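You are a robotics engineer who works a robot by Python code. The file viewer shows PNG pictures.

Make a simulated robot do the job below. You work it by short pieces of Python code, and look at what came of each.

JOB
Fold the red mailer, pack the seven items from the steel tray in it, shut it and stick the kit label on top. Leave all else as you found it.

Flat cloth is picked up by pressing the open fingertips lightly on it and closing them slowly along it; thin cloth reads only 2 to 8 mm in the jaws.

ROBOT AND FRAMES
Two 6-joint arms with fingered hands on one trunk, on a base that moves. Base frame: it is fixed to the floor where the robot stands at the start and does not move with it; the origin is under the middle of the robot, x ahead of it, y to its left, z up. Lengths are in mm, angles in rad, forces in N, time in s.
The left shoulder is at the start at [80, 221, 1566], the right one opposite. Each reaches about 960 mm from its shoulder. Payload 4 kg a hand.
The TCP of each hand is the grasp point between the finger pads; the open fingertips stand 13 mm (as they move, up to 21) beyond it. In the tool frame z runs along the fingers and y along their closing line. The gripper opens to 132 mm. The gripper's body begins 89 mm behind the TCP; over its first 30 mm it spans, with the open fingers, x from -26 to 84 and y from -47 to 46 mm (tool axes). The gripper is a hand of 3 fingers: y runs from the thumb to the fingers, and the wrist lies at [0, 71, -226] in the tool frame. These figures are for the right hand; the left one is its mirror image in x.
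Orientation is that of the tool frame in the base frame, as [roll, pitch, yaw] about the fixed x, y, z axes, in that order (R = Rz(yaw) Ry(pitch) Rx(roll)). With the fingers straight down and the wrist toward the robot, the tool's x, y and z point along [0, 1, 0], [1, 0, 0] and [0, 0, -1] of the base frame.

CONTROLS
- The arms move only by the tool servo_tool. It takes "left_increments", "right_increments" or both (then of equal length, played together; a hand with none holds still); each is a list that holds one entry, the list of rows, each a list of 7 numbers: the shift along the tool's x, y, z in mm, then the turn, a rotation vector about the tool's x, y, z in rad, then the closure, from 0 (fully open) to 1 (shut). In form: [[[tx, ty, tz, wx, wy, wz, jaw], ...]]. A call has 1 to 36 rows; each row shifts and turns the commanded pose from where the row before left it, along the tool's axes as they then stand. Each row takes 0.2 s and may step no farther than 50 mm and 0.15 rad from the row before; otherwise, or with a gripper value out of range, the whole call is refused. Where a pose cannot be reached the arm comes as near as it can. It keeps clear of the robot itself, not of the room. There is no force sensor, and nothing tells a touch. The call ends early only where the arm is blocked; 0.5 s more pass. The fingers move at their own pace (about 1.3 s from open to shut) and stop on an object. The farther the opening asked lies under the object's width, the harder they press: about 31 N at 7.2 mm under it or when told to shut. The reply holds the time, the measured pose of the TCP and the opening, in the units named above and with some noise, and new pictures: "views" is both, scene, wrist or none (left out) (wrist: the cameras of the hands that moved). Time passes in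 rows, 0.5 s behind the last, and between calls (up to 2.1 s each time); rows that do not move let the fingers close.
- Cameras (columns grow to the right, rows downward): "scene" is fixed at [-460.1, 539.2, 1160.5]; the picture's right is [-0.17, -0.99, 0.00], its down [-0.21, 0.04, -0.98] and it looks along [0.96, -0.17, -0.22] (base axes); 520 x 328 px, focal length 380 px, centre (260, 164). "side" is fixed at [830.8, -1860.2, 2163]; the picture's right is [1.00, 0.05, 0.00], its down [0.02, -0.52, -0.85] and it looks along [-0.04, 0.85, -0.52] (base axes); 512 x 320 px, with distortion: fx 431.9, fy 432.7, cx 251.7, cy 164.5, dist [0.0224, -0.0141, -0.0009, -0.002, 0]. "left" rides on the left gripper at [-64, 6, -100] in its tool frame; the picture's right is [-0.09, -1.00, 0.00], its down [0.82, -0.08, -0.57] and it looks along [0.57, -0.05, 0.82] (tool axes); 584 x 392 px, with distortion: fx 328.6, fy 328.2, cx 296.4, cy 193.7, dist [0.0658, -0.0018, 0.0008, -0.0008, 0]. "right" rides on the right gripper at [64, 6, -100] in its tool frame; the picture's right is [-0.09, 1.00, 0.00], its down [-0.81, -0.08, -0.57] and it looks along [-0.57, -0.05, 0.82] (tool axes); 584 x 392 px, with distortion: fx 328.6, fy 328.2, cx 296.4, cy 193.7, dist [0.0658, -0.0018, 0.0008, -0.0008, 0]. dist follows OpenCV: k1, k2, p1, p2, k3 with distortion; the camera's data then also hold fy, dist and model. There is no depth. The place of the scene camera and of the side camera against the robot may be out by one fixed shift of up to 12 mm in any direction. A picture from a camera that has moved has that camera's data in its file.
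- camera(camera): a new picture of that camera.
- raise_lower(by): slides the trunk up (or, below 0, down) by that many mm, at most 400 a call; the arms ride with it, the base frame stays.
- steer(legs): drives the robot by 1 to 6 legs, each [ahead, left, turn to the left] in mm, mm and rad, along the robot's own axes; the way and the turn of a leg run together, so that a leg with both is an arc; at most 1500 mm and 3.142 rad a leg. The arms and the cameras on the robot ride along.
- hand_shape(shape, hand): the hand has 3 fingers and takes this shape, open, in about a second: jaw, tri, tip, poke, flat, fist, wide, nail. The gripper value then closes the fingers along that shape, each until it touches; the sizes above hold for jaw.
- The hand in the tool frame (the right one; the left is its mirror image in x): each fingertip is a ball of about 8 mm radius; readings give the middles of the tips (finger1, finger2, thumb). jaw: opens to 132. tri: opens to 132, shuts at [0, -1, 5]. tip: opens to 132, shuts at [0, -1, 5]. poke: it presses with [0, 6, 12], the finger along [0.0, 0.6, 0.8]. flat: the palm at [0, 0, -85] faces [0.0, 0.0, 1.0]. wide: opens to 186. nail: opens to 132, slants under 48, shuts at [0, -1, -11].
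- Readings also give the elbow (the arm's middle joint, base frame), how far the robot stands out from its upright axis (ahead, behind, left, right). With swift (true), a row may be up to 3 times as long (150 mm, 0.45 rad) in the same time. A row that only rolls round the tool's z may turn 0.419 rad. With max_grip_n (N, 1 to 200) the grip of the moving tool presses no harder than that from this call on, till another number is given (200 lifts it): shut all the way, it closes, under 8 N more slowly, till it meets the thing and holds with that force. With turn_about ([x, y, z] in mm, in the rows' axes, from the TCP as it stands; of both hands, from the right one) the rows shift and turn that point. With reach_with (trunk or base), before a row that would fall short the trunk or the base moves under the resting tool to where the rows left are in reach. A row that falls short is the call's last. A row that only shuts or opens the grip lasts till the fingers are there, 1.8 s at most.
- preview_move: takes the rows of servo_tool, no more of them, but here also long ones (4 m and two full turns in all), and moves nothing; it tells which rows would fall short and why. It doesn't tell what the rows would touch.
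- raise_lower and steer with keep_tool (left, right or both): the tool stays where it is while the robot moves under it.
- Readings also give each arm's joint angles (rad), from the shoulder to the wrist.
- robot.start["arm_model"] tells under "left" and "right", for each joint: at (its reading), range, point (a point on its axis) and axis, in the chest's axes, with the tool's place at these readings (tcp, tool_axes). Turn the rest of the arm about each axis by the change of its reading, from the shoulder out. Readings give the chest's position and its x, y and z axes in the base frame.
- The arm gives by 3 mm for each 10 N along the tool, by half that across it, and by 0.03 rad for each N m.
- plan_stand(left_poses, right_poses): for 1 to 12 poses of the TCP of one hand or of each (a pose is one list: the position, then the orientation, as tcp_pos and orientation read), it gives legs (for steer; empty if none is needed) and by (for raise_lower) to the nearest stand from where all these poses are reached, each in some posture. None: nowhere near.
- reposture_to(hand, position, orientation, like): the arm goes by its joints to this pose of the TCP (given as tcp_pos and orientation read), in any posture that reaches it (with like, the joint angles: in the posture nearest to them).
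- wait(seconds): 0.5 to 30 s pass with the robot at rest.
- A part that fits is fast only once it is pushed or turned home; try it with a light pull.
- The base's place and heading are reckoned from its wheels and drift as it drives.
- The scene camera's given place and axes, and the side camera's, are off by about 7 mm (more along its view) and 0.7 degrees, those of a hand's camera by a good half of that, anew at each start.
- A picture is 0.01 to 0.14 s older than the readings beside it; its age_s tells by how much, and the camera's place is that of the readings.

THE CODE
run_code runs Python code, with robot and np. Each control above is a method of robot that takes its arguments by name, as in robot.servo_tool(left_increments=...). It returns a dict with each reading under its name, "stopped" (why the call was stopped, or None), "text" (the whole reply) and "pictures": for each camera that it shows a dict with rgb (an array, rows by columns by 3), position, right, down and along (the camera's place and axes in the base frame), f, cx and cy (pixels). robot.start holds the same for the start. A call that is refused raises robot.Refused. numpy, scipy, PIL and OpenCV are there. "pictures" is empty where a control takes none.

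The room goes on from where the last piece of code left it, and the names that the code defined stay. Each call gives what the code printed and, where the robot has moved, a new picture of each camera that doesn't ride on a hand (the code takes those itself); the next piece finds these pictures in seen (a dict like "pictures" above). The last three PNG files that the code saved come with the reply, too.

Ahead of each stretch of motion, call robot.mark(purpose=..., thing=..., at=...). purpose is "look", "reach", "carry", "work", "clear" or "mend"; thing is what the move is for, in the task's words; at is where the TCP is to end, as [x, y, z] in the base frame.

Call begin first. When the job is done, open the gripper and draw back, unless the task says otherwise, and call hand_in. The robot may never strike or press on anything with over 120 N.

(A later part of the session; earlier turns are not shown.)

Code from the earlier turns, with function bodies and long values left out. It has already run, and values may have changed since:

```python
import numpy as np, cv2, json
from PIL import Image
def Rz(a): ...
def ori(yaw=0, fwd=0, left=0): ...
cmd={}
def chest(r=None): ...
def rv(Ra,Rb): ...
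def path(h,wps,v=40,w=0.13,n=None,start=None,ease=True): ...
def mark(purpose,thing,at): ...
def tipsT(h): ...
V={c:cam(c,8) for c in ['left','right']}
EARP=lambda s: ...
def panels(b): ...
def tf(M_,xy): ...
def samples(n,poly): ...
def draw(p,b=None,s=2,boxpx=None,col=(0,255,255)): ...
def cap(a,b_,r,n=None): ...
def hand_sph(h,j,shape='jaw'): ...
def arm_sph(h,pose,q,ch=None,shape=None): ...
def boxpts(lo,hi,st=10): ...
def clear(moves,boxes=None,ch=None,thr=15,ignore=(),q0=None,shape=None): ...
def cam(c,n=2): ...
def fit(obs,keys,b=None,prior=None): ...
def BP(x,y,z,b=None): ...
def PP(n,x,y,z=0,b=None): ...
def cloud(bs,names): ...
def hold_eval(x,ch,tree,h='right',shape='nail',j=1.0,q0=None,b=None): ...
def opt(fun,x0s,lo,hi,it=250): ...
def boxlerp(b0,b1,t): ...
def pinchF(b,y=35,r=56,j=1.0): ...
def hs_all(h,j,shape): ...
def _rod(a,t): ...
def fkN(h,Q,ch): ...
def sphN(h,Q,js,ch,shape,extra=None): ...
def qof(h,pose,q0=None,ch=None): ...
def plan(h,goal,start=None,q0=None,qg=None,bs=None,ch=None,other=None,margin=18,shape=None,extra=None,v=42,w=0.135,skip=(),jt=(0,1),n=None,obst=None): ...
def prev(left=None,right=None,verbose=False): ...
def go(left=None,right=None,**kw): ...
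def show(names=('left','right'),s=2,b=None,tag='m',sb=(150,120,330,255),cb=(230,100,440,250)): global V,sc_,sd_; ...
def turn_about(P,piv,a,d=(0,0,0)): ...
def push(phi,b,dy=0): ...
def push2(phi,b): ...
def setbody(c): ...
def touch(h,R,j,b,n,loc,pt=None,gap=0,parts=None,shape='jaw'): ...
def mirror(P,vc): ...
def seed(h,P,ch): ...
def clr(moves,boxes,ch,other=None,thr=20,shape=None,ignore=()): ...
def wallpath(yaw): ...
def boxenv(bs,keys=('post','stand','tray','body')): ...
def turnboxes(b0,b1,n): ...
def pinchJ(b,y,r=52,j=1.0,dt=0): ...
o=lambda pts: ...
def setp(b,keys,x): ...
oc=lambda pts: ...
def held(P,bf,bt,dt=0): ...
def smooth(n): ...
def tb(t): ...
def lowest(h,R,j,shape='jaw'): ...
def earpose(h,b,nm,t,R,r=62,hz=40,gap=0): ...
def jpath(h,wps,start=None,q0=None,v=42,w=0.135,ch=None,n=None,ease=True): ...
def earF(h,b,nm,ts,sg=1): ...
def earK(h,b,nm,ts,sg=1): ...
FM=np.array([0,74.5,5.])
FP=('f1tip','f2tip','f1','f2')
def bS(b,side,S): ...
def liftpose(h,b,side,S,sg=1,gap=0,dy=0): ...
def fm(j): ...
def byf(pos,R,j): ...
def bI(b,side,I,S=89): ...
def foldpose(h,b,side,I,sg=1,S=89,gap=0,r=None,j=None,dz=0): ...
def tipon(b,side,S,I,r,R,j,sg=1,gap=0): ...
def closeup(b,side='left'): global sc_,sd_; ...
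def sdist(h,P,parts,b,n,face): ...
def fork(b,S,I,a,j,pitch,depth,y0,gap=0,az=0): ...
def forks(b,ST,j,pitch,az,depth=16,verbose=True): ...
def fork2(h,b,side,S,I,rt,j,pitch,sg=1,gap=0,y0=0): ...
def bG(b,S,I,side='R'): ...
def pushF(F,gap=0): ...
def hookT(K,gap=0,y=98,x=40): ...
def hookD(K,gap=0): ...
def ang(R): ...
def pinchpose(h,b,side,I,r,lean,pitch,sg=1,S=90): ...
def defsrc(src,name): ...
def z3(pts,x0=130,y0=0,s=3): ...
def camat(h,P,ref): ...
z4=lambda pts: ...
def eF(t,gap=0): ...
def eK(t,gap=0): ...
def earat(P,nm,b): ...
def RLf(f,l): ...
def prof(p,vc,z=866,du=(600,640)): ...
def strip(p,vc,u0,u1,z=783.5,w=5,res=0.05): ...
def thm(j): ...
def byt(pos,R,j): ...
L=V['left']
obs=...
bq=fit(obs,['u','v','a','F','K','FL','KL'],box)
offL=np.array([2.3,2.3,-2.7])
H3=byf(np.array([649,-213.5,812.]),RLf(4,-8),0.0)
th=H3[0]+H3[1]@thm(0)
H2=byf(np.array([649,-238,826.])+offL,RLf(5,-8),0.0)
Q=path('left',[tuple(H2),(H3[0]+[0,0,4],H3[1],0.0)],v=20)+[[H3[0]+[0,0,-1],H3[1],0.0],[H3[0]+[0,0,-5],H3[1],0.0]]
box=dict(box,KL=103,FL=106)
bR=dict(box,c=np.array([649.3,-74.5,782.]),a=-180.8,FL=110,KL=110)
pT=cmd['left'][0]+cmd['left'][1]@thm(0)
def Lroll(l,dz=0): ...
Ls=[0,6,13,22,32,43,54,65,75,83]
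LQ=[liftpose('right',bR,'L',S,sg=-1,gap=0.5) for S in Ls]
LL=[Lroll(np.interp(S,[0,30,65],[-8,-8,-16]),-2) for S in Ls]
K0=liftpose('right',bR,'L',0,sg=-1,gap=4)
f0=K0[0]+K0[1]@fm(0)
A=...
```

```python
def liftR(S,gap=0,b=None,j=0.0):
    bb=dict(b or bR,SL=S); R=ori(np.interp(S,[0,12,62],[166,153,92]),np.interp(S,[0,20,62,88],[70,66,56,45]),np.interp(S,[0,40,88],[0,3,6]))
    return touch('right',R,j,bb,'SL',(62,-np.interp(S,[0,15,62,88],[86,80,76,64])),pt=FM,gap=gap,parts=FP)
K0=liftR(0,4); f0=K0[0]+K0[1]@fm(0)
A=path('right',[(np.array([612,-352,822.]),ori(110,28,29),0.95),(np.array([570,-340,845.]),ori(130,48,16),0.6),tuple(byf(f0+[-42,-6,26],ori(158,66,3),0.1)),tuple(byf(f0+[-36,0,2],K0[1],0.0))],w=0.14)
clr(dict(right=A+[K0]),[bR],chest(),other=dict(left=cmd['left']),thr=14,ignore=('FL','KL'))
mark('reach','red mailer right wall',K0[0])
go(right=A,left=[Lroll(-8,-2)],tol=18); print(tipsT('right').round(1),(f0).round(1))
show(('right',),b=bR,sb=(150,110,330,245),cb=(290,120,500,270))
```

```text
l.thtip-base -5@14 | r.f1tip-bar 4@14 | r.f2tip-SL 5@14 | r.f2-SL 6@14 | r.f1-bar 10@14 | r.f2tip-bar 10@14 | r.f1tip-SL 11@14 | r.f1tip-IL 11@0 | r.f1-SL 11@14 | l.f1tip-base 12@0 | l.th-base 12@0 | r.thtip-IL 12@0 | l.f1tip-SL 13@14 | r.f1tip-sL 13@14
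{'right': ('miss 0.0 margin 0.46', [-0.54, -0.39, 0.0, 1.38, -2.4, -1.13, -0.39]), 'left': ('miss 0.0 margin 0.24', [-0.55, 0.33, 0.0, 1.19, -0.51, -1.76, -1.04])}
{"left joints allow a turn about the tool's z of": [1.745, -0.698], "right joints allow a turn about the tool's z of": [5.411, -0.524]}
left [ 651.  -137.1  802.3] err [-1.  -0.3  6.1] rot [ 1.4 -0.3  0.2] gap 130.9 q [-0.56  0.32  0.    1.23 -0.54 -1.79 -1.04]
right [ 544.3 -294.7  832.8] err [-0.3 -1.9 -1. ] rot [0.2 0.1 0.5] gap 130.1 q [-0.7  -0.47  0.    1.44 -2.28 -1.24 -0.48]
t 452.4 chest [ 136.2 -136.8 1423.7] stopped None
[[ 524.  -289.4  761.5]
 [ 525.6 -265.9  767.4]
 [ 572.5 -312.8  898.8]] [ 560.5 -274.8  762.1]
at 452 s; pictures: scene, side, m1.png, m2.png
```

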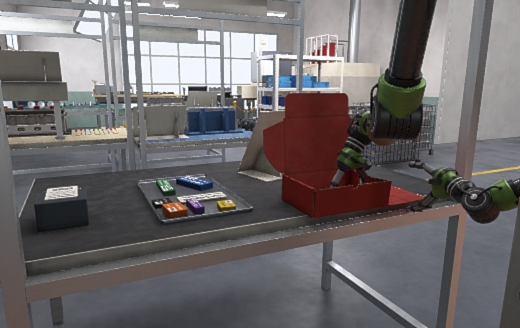

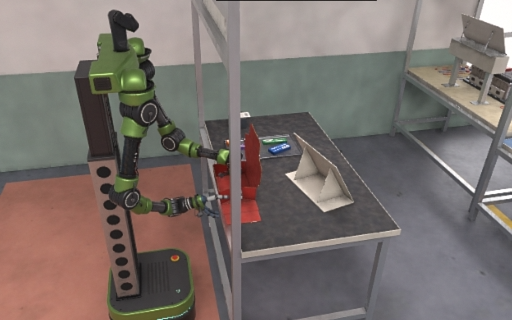

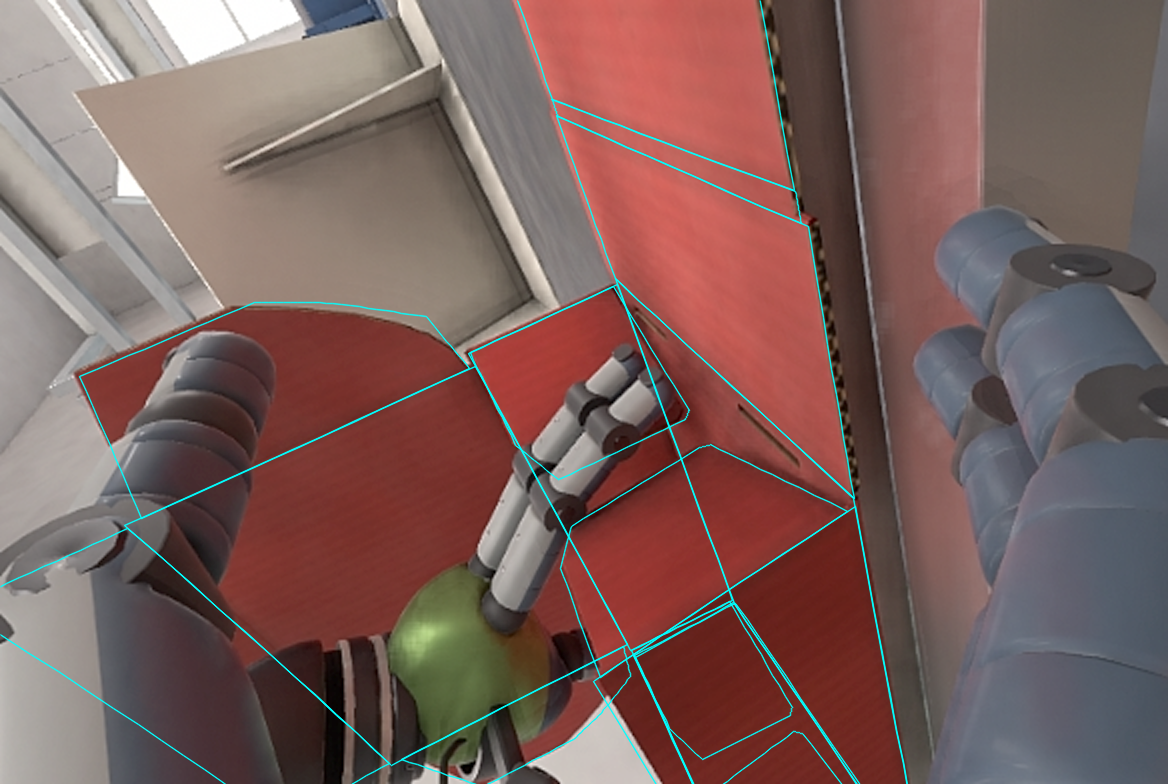

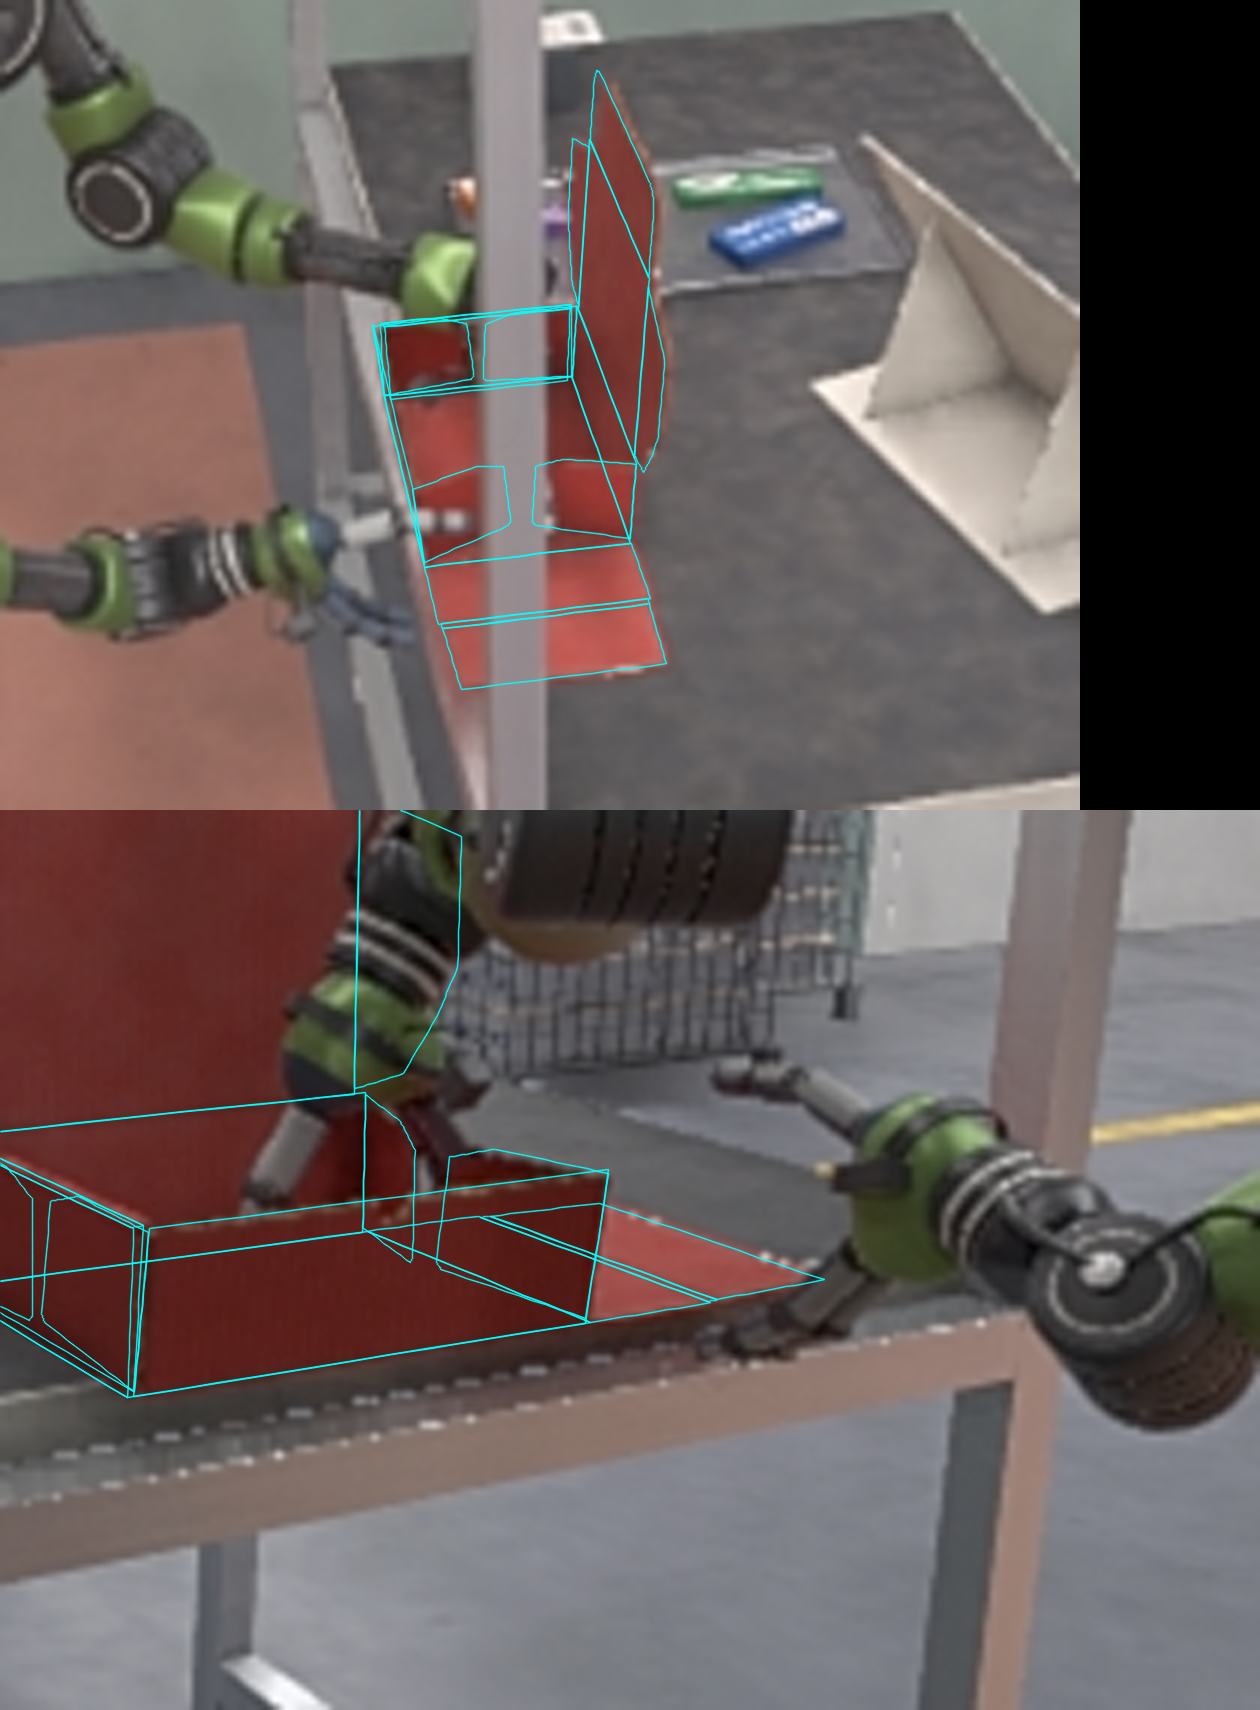

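```python
offR=np.array([3.,1.5,1.0])
Ls=[0,4,9,15,23,32,42,52,62,71,79]
K0=liftR(0,4)
LQ=[[K0[0]+[-14,1.5,2],K0[1],0.0],[K0[0]+offR,K0[1],0.0]]+[[P[0]+offR,P[1],0.0] for P in (liftR(S,0.5) for S in Ls)]
LL=[Lroll(-8,-2)]*2+[Lroll(np.interp(S,[0,30,65],[-8,-8,-16]),-2) for S in Ls]
clr(dict(right=LQ,left=LL),[bR,bR]+[dict(bR,SL=S) for S in Ls],chest(),thr=10,ignore=('FL','KL'))
mark('work','red mailer right wall',LQ[-1][0])
go(right=LQ,left=LL,tol=18); print(tipsT('left').round(1))
bR=dict(bR,SL=79,FL=104,KL=104)
show(('right',),b=bR,sb=(150,110,330,245),cb=(260,110,470,260))
```

```text
l.thtip-base -6@9 | r.f2-SL -1@7 | r.f2-sL -1@10 | r.f2tip-SL 0@3 | r.f2-IL 0@12 | r.f2tip-sL 2@12 | r.f2tip-IL 2@12 | r.f1-SL 3@12 | r.f1tip-SL 4@12 | r.f1tip-bar 6@1 | r.f1-sL 6@12 | l.f1tip-SL 7@12 | l.f2tip-SL 8@12 | r.f1tip-sL 9@2
{'right': ('miss 0.0 margin 0.47', [-0.48, -0.41, 0.0, 1.88, -0.99, -1.26, -0.54]), 'left': ('miss 0.0 margin 0.25', [-0.48, 0.27, 0.0, 1.32, -0.4, -1.73, -1.1])}
Traceback (most recent call last):
  File "code185", line 8, in <module>
    go(right=LQ,left=LL,tol=18); print(tipsT('left').round(1))
    ~~^^^^^^^^^^^^^^^^^^^^^^^^^
  File "code54", line 14, in go
    return _go(left=left,right=right,**kw)
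  File "code13", line 13, in go
    r=robot.servo_tool(**a,**kw); ST_['r']=r; LOG.append(r)
Refused: row 7 steps farther than a row can; nothing moved
at 452 s; pictures: scene, side
```

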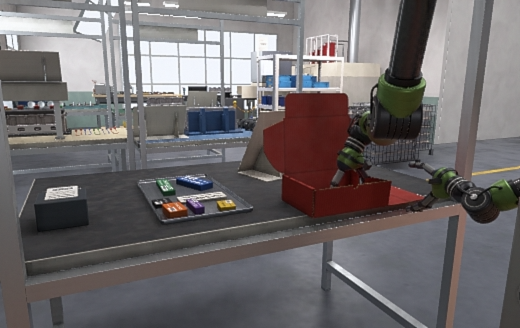

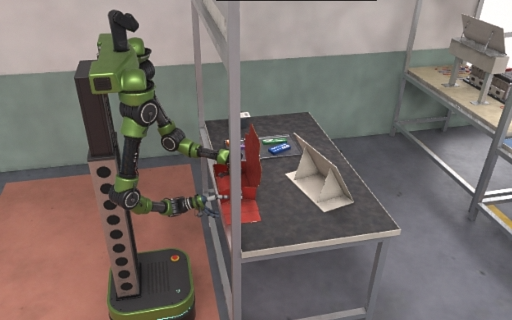

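```python
Ls=[0,4,9,15,21,27.5,34,40.5,47,53.5,60,67,74,79]
K0=liftR(0,4)
LQ=[[K0[0]+[-14,1.5,2],K0[1],0.0],[K0[0]+offR,K0[1],0.0]]+[[P[0]+offR,P[1],0.0] for P in (liftR(S,0.5) for S in Ls)]
LL=[Lroll(-8,-2)]*2+[Lroll(np.interp(S,[0,30,65],[-8,-8,-16]),-2) for S in Ls]
print(max(np.linalg.norm(rv(a[1],b[1])) for a,b in zip(LQ,LQ[1:])))
go(right=LQ,left=LL,tol=18); print(tipsT('left').round(1))
bR=dict(bR,SL=79,FL=104,KL=104)
show(('right',),b=bR,sb=(150,110,330,245),cb=(260,110,470,260))
```

```text
0.14863059637938889
{"left joints allow a turn about the tool's z of": [1.745, -0.698], "right joints allow a turn about the tool's z of": [4.189, -1.571]}
left [ 654.  -133.9  813.4] err [ 1.9 -1.   7.1] rot [ 1.9 -0.4 -0.4] gap 131.5 q [-0.5   0.27  0.    1.34 -0.44 -1.76 -1.1 ]
right [ 579.3 -313.   839. ] err [-0.5 -1.4 -0.4] rot [ 0.3 -0.3  0.2] gap 131.4 q [-0.48 -0.43  0.    1.89 -1.   -1.25 -0.53]
t 456.3 chest [ 136.8 -137.1 1422.9] stopped None
[[ 640.7 -207.8  825.8]
 [ 664.5 -206.8  828. ]
 [ 655.6  -63.2  790.8]]
at 456 s; pictures: scene, side, m1.png, m2.png
```

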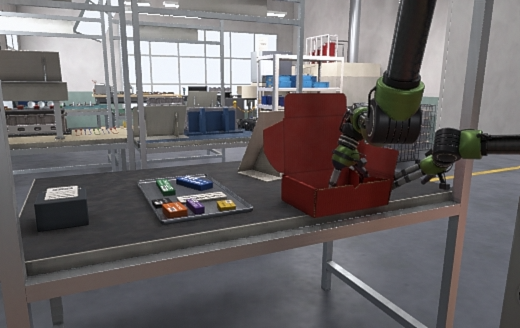

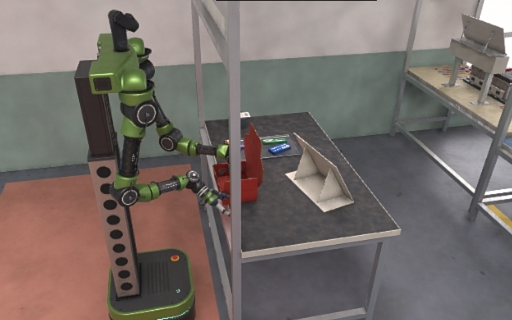

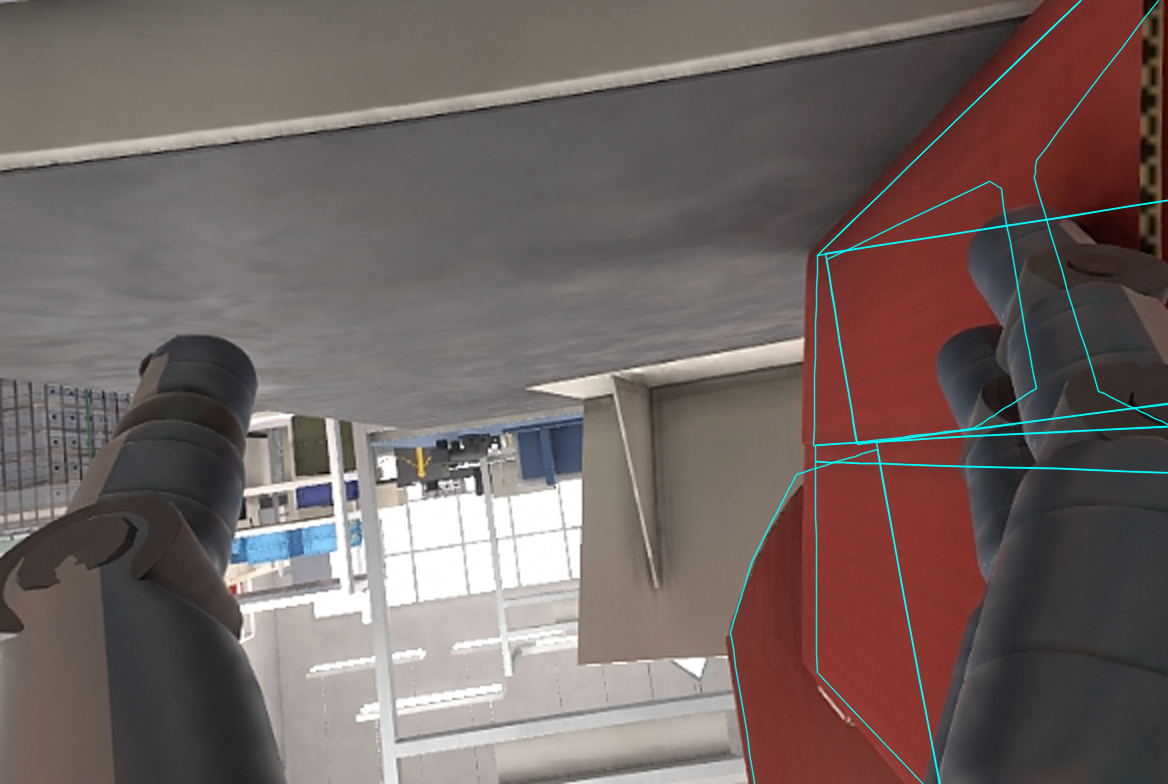

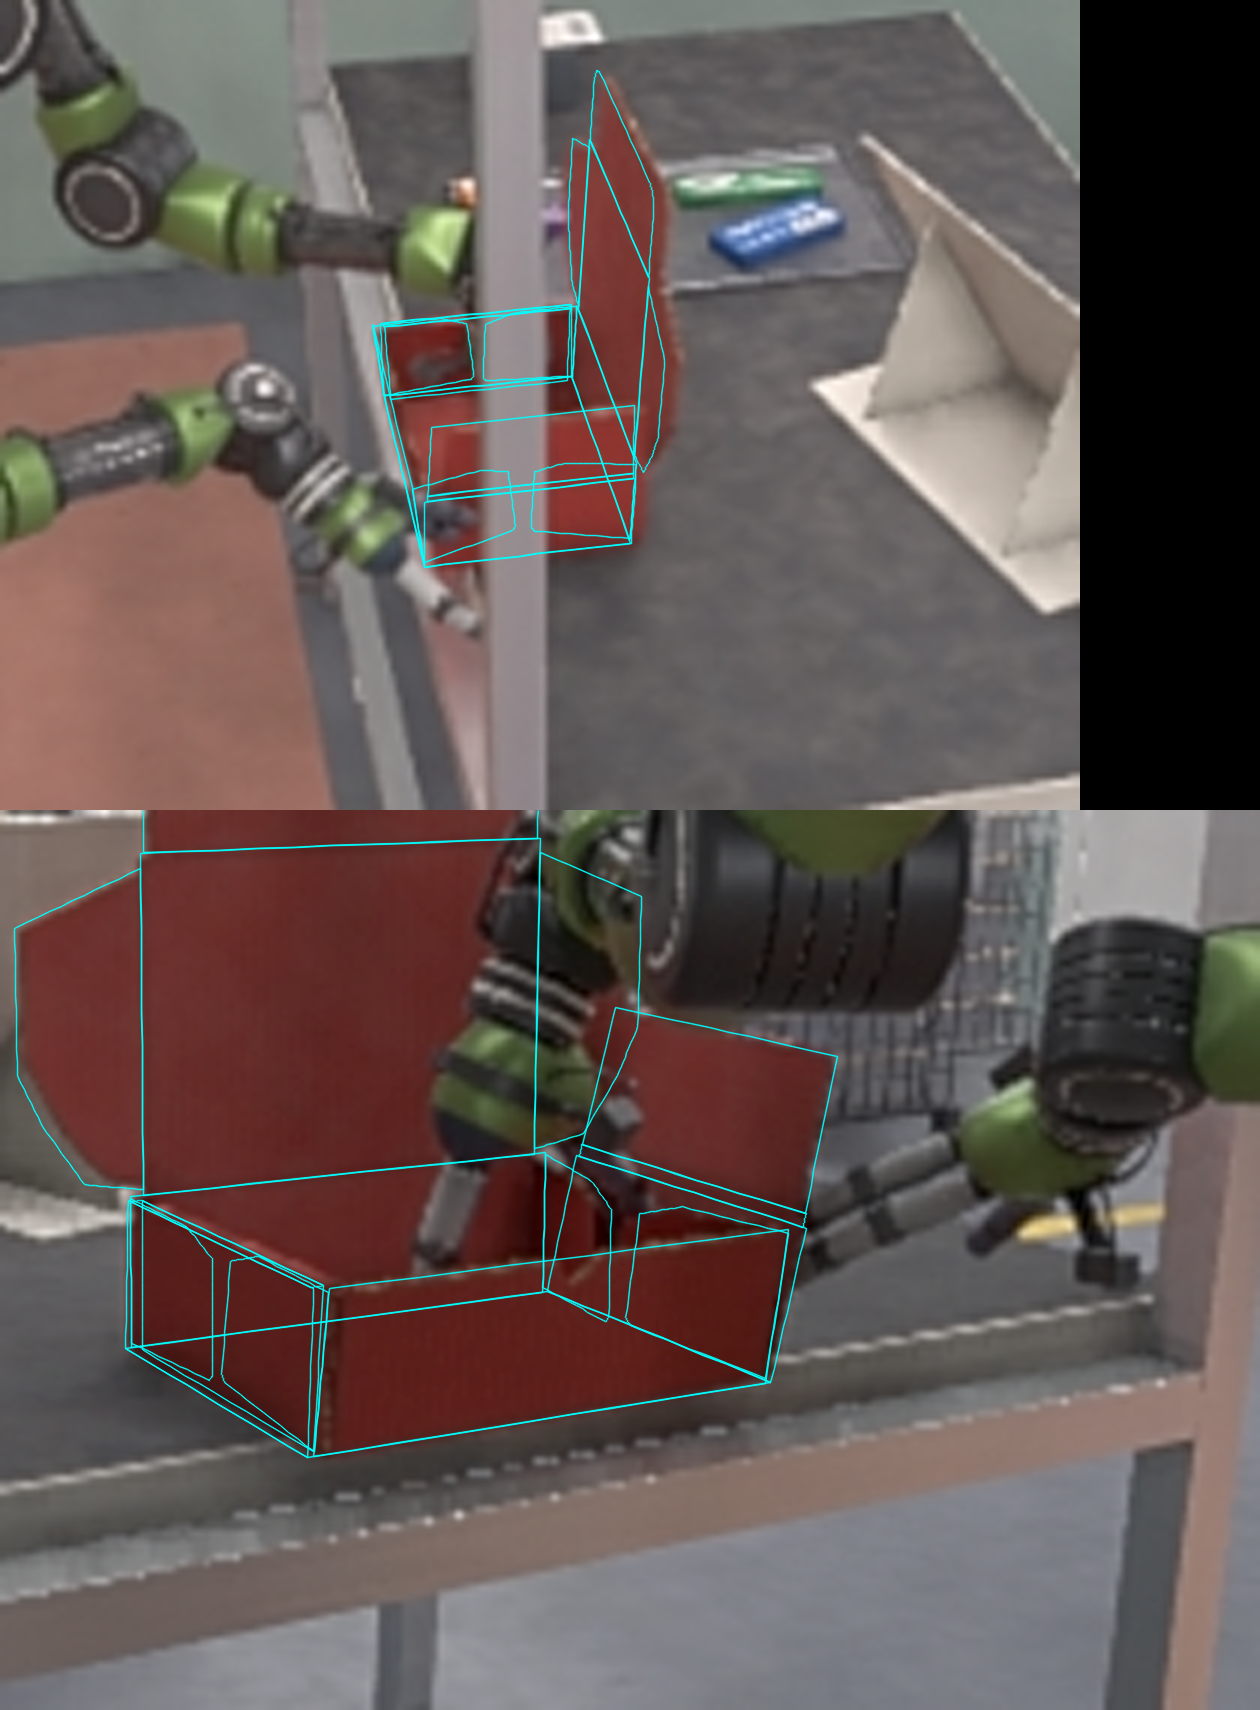

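```python
Rr=V['right']; L=cam('left',3)
obs=[(Rr,2,'SL',[(0,92.5,-1.5)],[(808,254)]),(Rr,2,'SL',[(82,92.5,-1.5)],[(803,443)]),(Rr,2,'IL',[(82,86.5,-1.5)],[(803,662)]),(Rr,2,'SL',[(-1,-92,-1.5),(-1,92,-1.5)],[(1040,8),(925,132)]),(Rr,2,'SL',[(0,-92.5,-1.5),(82,-92.5,-1.5)],[(1143,20),(1141,230)])]
for ob in obs[:1]: print(PP('SL',0,92.5,0,bR))
bq=fit(obs,['u','v','a','SL'],bR)
Image.fromarray(np.vstack([draw(L,bq,2),draw(Rr,bq,2)])).save('m1.png')
```

```text
[ 739.84 -215.28  782.  ]
{'u': 651.0, 'v': -77.2, 'a': -179.3, 'SL': 78.4} rms px 0.78
at 456 s; pictures: m1.png
```

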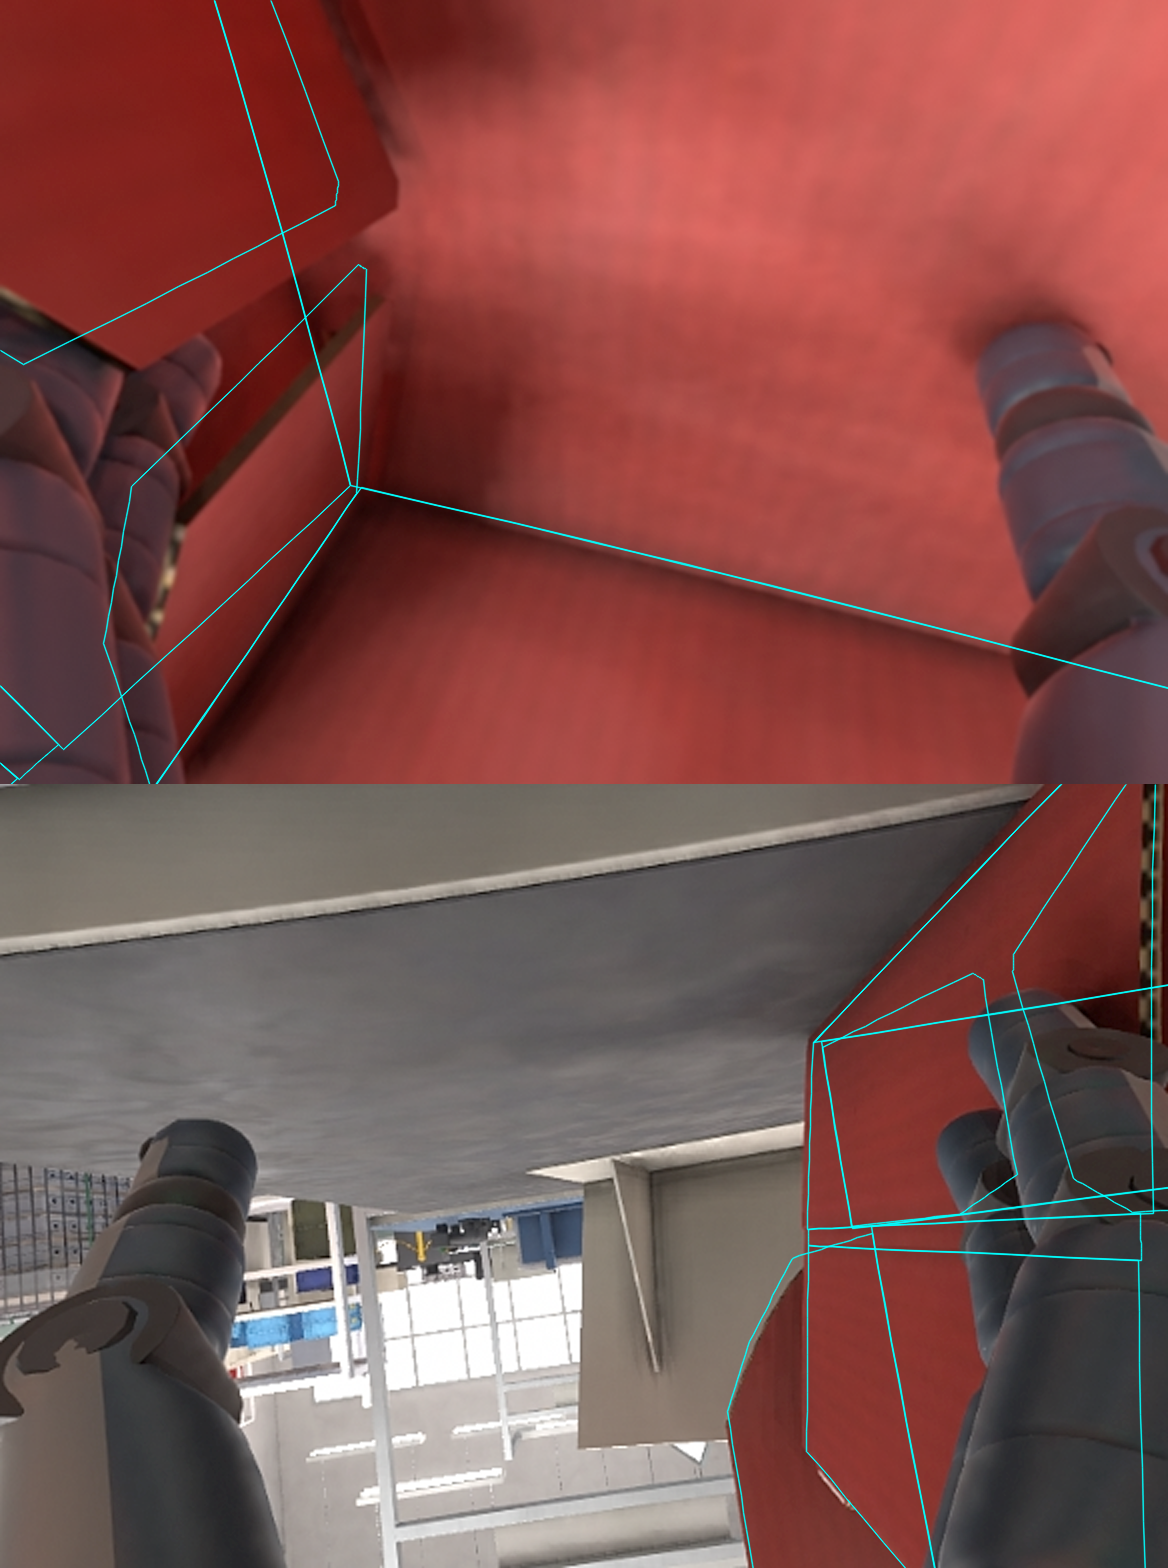

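```python
bR=dict(bq,FL=110,KL=110); bR['c']=np.array([652.,-76.5,782.]); bR['a']=-179.4
JR=0.55; ALLP=('f1tip','f1','f2tip','f2','thtip','th','palm','cam','neck')
def touchW(R,j,bb,r,y,gap=0.9,h='right',side='L'):
    n='S'+side if r<=85 else 'I'+side; rr=r if r<=85 else r-89; M_=panels(bb)[n][0]
    P=byf(PP(n,rr,y,-45,bb),R,j)
    for k in range(6):
        d=min(sdist(h,P,('f1tip','f1','f2tip','f2'),bb,m,-1) for m in (('S'+side,'s'+side,'I'+side) if bb['I'+side]<5 else ('I'+side,)))-gap
        P[0]=P[0]+M_[:3,2]*min(d,40)
        if abs(d)<0.1: break
    return P
def RO(f,l,yaw=90): return Rz(bR['a']+180)@ori(yaw,f,l)
seq=[ # S,I,r,y,fwd,lean,j, left lean
 (72,0,70,-62,46,13,0.12,-16),(66,0,82,-52,43,20,0.27,-16),(62,0,96,-40,39,27,0.42,-16),(61,0,110,-27,35,34,0.55,-16),(63,0,122,-14,31,41,JR,-16),(69,0,131,-4,27,48,JR,-16),
 (77,2,137,0,23,55,JR,-17),(84,5,141,0,20,61,JR,-24),(89,9,143,0,17,66,JR,-32),(90,14,144,0,16,68,JR,-40),(90,19,144,0,15,68,JR,-48),(90,28,144,0,14,66,JR,-55),(90,40,143,0,13,61,JR,-61),(90,53,142,0,12,54,JR,-65),(90,66,141,0,11,47,JR,-65),(90,79,140,0,10,40,JR,-65)]
BS=[dict(bR,SL=s[0],IL=s[1],JL=0.8*s[1],FL=110 if s[7]>-25 else 90,KL=110 if s[7]>-25 else 90) for s in seq]
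RQ=[touchW(RO(s[4],s[5]),s[6],bb,s[2],s[3]) for s,bb in zip(seq,BS)]; LQ=[Lroll(s[7],-2) for s in seq]
for P,Pl in zip(RQ,LQ): print(P[0].round(0),ang(P[1]),round(P[2],2),Pl[0].round(0))
print(max(np.linalg.norm(rv(a[1],b[1])) for a,b in zip([cmd['right']]+RQ,RQ)))
clr(dict(right=RQ,left=LQ),BS,chest(),thr=25,ignore=('FL','KL','FR','KR'))
```

```text
[ 589. -322.  831.] [90.8 45.9 13.6] 0.12 [ 652. -133.  806.]
[ 599. -330.  830.] [90.8 42.8 20.5] 0.27 [ 652. -133.  806.]
[ 612. -333.  834.] [90.7 38.7 27.4] 0.42 [ 652. -133.  806.]
[ 625. -333.  844.] [90.6 34.7 34.3] 0.55 [ 652. -133.  806.]
[ 638. -327.  856.] [90.5 30.6 41.3] 0.55 [ 652. -133.  806.]
[ 648. -311.  872.] [90.4 26.6 48.2] 0.55 [ 652. -133.  806.]
[ 652. -285.  884.] [90.4 22.5 55.1] 0.55 [ 652. -132.  808.]
[ 652. -262.  891.] [90.3 19.5 61.1] 0.55 [ 652. -128.  816.]
[ 652. -242.  893.] [90.3 16.5 66.1] 0.55 [ 652. -121.  825.]
[ 652. -233.  894.] [90.2 15.4 68.1] 0.55 [ 652. -113.  833.]
[ 652. -227.  893.] [90.2 14.4 68.1] 0.55 [ 652. -105.  840.]
[ 652. -219.  892.] [90.3 13.5 66.1] 0.55 [652. -96. 846.]
[ 652. -210.  888.] [90.3 12.5 61.1] 0.55 [653. -88. 849.]
[ 652. -203.  883.] [90.4 11.5 54.1] 0.55 [653. -83. 851.]
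[ 652. -197.  876.] [90.4 10.6 47.1] 0.55 [653. -83. 851.]
[ 652. -194.  868.] [90.5  9.6 40.1] 0.55 [653. -83. 851.]
0.16614985873524762
l.thtip-base -8@11 | r.thtip-SL -3@14 | l.palm-sR -2@13 | l.palm-IR -2@13 | l.th-base -1@13 | l.th-table 0@13 | r.f2-IL 1@0 | r.f1tip-IL 2@15 | r.f1-IL 2@6 | l.palm-SR 3@13 | r.f2-sL 3@0 | r.f1-SL 4@0 | r.f1-sL 4@0 | r.f2tip-sL 5@0 | r.f2tip-IL 5@0 | r.f1tip-SL 6@0 | r.thtip-sL 6@12 | r.f1tip-sL 7@0 | r.f2-SL 7@0 | r.f2tip-SL 8@0 | l.f1tip-SL 12@6 | l.f2tip-SL 12@6 | l.f1tip-IL 13@14 | r.thtip-IL 13@12 | l.f2tip-IL 14@14 | r.th-SL 15@14 | l.f1-SL 21@6 | l.f2-SL 21@6 | r.th-sL 21@13 | l.f1tip-sL 22@8 | l.f2tip-sL 22@8 | l.arm-right arm 23@15 | r.th-table 24@2
{'right': ('miss 0.0 margin 0.37', [-0.18, 0.08, 0.0, 1.69, -0.03, -1.64, -1.29]), 'left': ('miss 0.0 margin 0.28', [0.02, 0.13, 0.0, 1.42, 0.44, -1.51, -1.56])}
at 456 s; pictures: none, as the robot has not moved
```

```python
def rollR(S,I,r,fwd,lmax,tg=2.5,b=None):
    bb=dict(b or bR,SL=S,IL=I,JL=0.75*I); mk=lambda l:touchW(RO(fwd,l),JR,bb,89+r,0)
    f=lambda l:min(sdist('right',mk(l),('thtip','th'),bb,'SL',-1),99)-tg
    for l in np.arange(lmax,-5,-1.):
        P=mk(l); t=(P[0]+P[1]@thm(JR)-panels(bb)['SL'][0][:3,3])@panels(bb)['SL'][0][:3,:3]
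        if -t[2]>=8.6+tg: return P,l,t[0]
seq=[(74,0,66,-64,47,11,0.09,-16),(68,0,78,-55,44,18,0.24,-16),(64,0,92,-44,41,25,0.40,-16),(62,0,106,-31,37,32,0.55,-16),(63,0,119,-17,33,39,JR,-16),(68,0,129,-6,29,46,JR,-16),
 (75,2,136,0,25,53,JR,-16),(82,4,141,0,22,59,JR,-21),(87,8,143,0,19,63,JR,-29),(90,13,144,0,17,65,JR,-37),(90,20,145,0,15,64,JR,-44),(90,29,145,0,14,60,JR,-50),(90,37,145,0,13,55,JR,-52)]
BS=[dict(bR,SL=s[0],IL=s[1],JL=0.75*s[1],FL=110 if s[7]>-25 else 90,KL=110 if s[7]>-25 else 90) for s in seq]
RQ=[touchW(RO(s[4],s[5]),s[6],bb,s[2],s[3]) for s,bb in zip(seq,BS)]; LQ=[Lroll(s[7],-2) for s in seq]
print(np.round([np.linalg.norm(rv(a[1],b[1])) for a,b in zip([cmd['right']]+RQ,RQ)],3))
clr(dict(right=RQ,left=LQ),BS,chest(),thr=15,ignore=('FL','KL','FR','KR'))
for I,r,f,lm in [(46,56,12,50),(56,56,11,43),(67,56,10,36),(78,56,9,30),(90,57,8,26),(102,59,7,22),(113,62,6,18),(124,66,5,14)]:
    P,l,rt=rollR(90,I,r,f,lm,tg=np.interp(I,[80,110],[3,0.9])); print(I,P[0].round(0),l,round(rt))
```

```text
[0.13 0.13 0.13 0.14 0.14 0.14 0.14 0.12 0.09 0.05 0.04 0.07 0.09]
l.thtip-base -7@12 | r.f1tip-IL 2@12 | r.f1-IL 2@6 | r.f2-sL 2@0 | r.f2-IL 2@2 | l.th-base 3@12 | r.f1-SL 3@0 | l.th-table 4@12 | r.f2tip-sL 4@0 | r.f2tip-IL 4@0 | r.f2-SL 4@0 | r.f1tip-SL 5@0 | r.f1-sL 5@0 | r.f2tip-SL 5@0 | r.f1tip-sL 9@0 | r.thtip-SL 9@12 | r.thtip-sL 9@12 | l.f1tip-SL 12@6 | l.f2tip-SL 12@6 | r.thtip-IL 14@12
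{'right': ('miss 0.0 margin 0.42', [-0.01, 0.03, 0.0, 1.73, 0.25, -1.59, -1.38]), 'left': ('miss 0.0 margin 0.28', [-0.12, 0.13, 0.0, 1.5, 0.2, -1.55, -1.41])}
46 [ 652. -209.  892.] 50.0 77
56 [ 652. -203.  888.] 43.0 77
67 [ 652. -198.  884.] 34.0 77
78 [ 652. -194.  879.] 25.0 77
90 [ 653. -191.  873.] 15.0 77
Traceback (most recent call last):
  File "code189", line 14, in <module>
    P,l,rt=rollR(90,I,r,f,lm,tg=np.interp(I,[80,110],[3,0.9])); print(I,P[0].round(0),l,round(rt))
    ^^^^^^
TypeError: cannot unpack non-iterable NoneType object
at 456 s; pictures: none, as the robot has not moved
```

```python
JR=0.5
seq=[(74,0,66,-64,47,11,0.08,-16),(68,0,78,-55,44,18,0.22,-16),(64,0,92,-44,41,25,0.37,-16),(62,0,106,-31,37,32,JR,-16),(63,0,119,-17,33,39,JR,-16),(68,0,129,-6,29,46,JR,-16),
 (75,2,136,0,25,53,JR,-16),(82,4,141,0,22,59,JR,-21),(87,8,143,0,19,63,JR,-29),(90,13,144,0,17,65,JR,-37),(90,20,145,0,15,64,JR,-44),(90,29,145,0,14,60,JR,-49),(90,36,145,0,13,56,JR,-50)]
BS=[dict(bR,SL=s[0],IL=s[1],JL=0.75*s[1],FL=110 if s[7]>-25 else 90,KL=110 if s[7]>-25 else 90) for s in seq]
offR=np.array([0.5,1.4,0.4])
RQ=[touchW(RO(s[4],s[5]),s[6],bb,s[2],s[3]) for s,bb in zip(seq,BS)]; RQ=[[P[0]+offR,P[1],P[2]] for P in RQ]; LQ=[Lroll(s[7],-2) for s in seq]
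for I,r,f,lm in [(46,56,12,51),(56,56,11,46),(67,56,10,41),(78,56,9,35),(90,57,8,30),(102,59,7,26),(113,62,6,23),(124,66,5,20)]:
    P,l,rt=rollR(90,I,r,f,lm,tg=np.interp(I,[80,110],[3,0.9])); print(I,P[0].round(0),l,round(rt))
mark('work','red mailer right wall',RQ[-1][0])
go(right=RQ[:10],left=LQ[:10],tol=18); print(tipsT('left').round(1))
show(('left','right'),b=BS[9],sb=(150,110,330,245),cb=(260,110,470,260))
```

```text
46 [ 652. -210.  888.] 51.0 71
56 [ 652. -204.  884.] 46.0 69
67 [ 652. -199.  878.] 40.0 66
78 [ 652. -195.  872.] 33.0 64
90 [ 653. -192.  864.] 27.0 59
102 [ 653. -189.  853.] 23.0 51
113 [ 653. -188.  840.] 21.0 39
124 [ 653. -189.  826.] 20.0 26
{"left joints allow a turn about the tool's z of": [1.571, -0.873], "right joints allow a turn about the tool's z of": [0.873, -1.222]}
left [ 655.  -116.8  837.9] err [ 2.8 -0.4  7.8] rot [ 2.3 -0.6 -0. ] gap 131.6 q [-0.3   0.16  0.    1.54 -0.11 -1.66 -1.25]
right [ 652.1 -236.5  892.9] err [-0.7 -0.4  0.6] rot [0.2 0.1 0.2] gap 66.4 q [ 0.12 -0.02  0.    1.7   0.44 -1.5  -1.46]
t 459.0 chest [ 136.7 -136.8 1423. ] stopped None
[[ 642.1 -181.3  874.9]
 [ 665.8 -180.   877.1]
 [ 656.   -60.5  792.6]]
at 459 s; pictures: scene, side, m1.png, m2.png
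```

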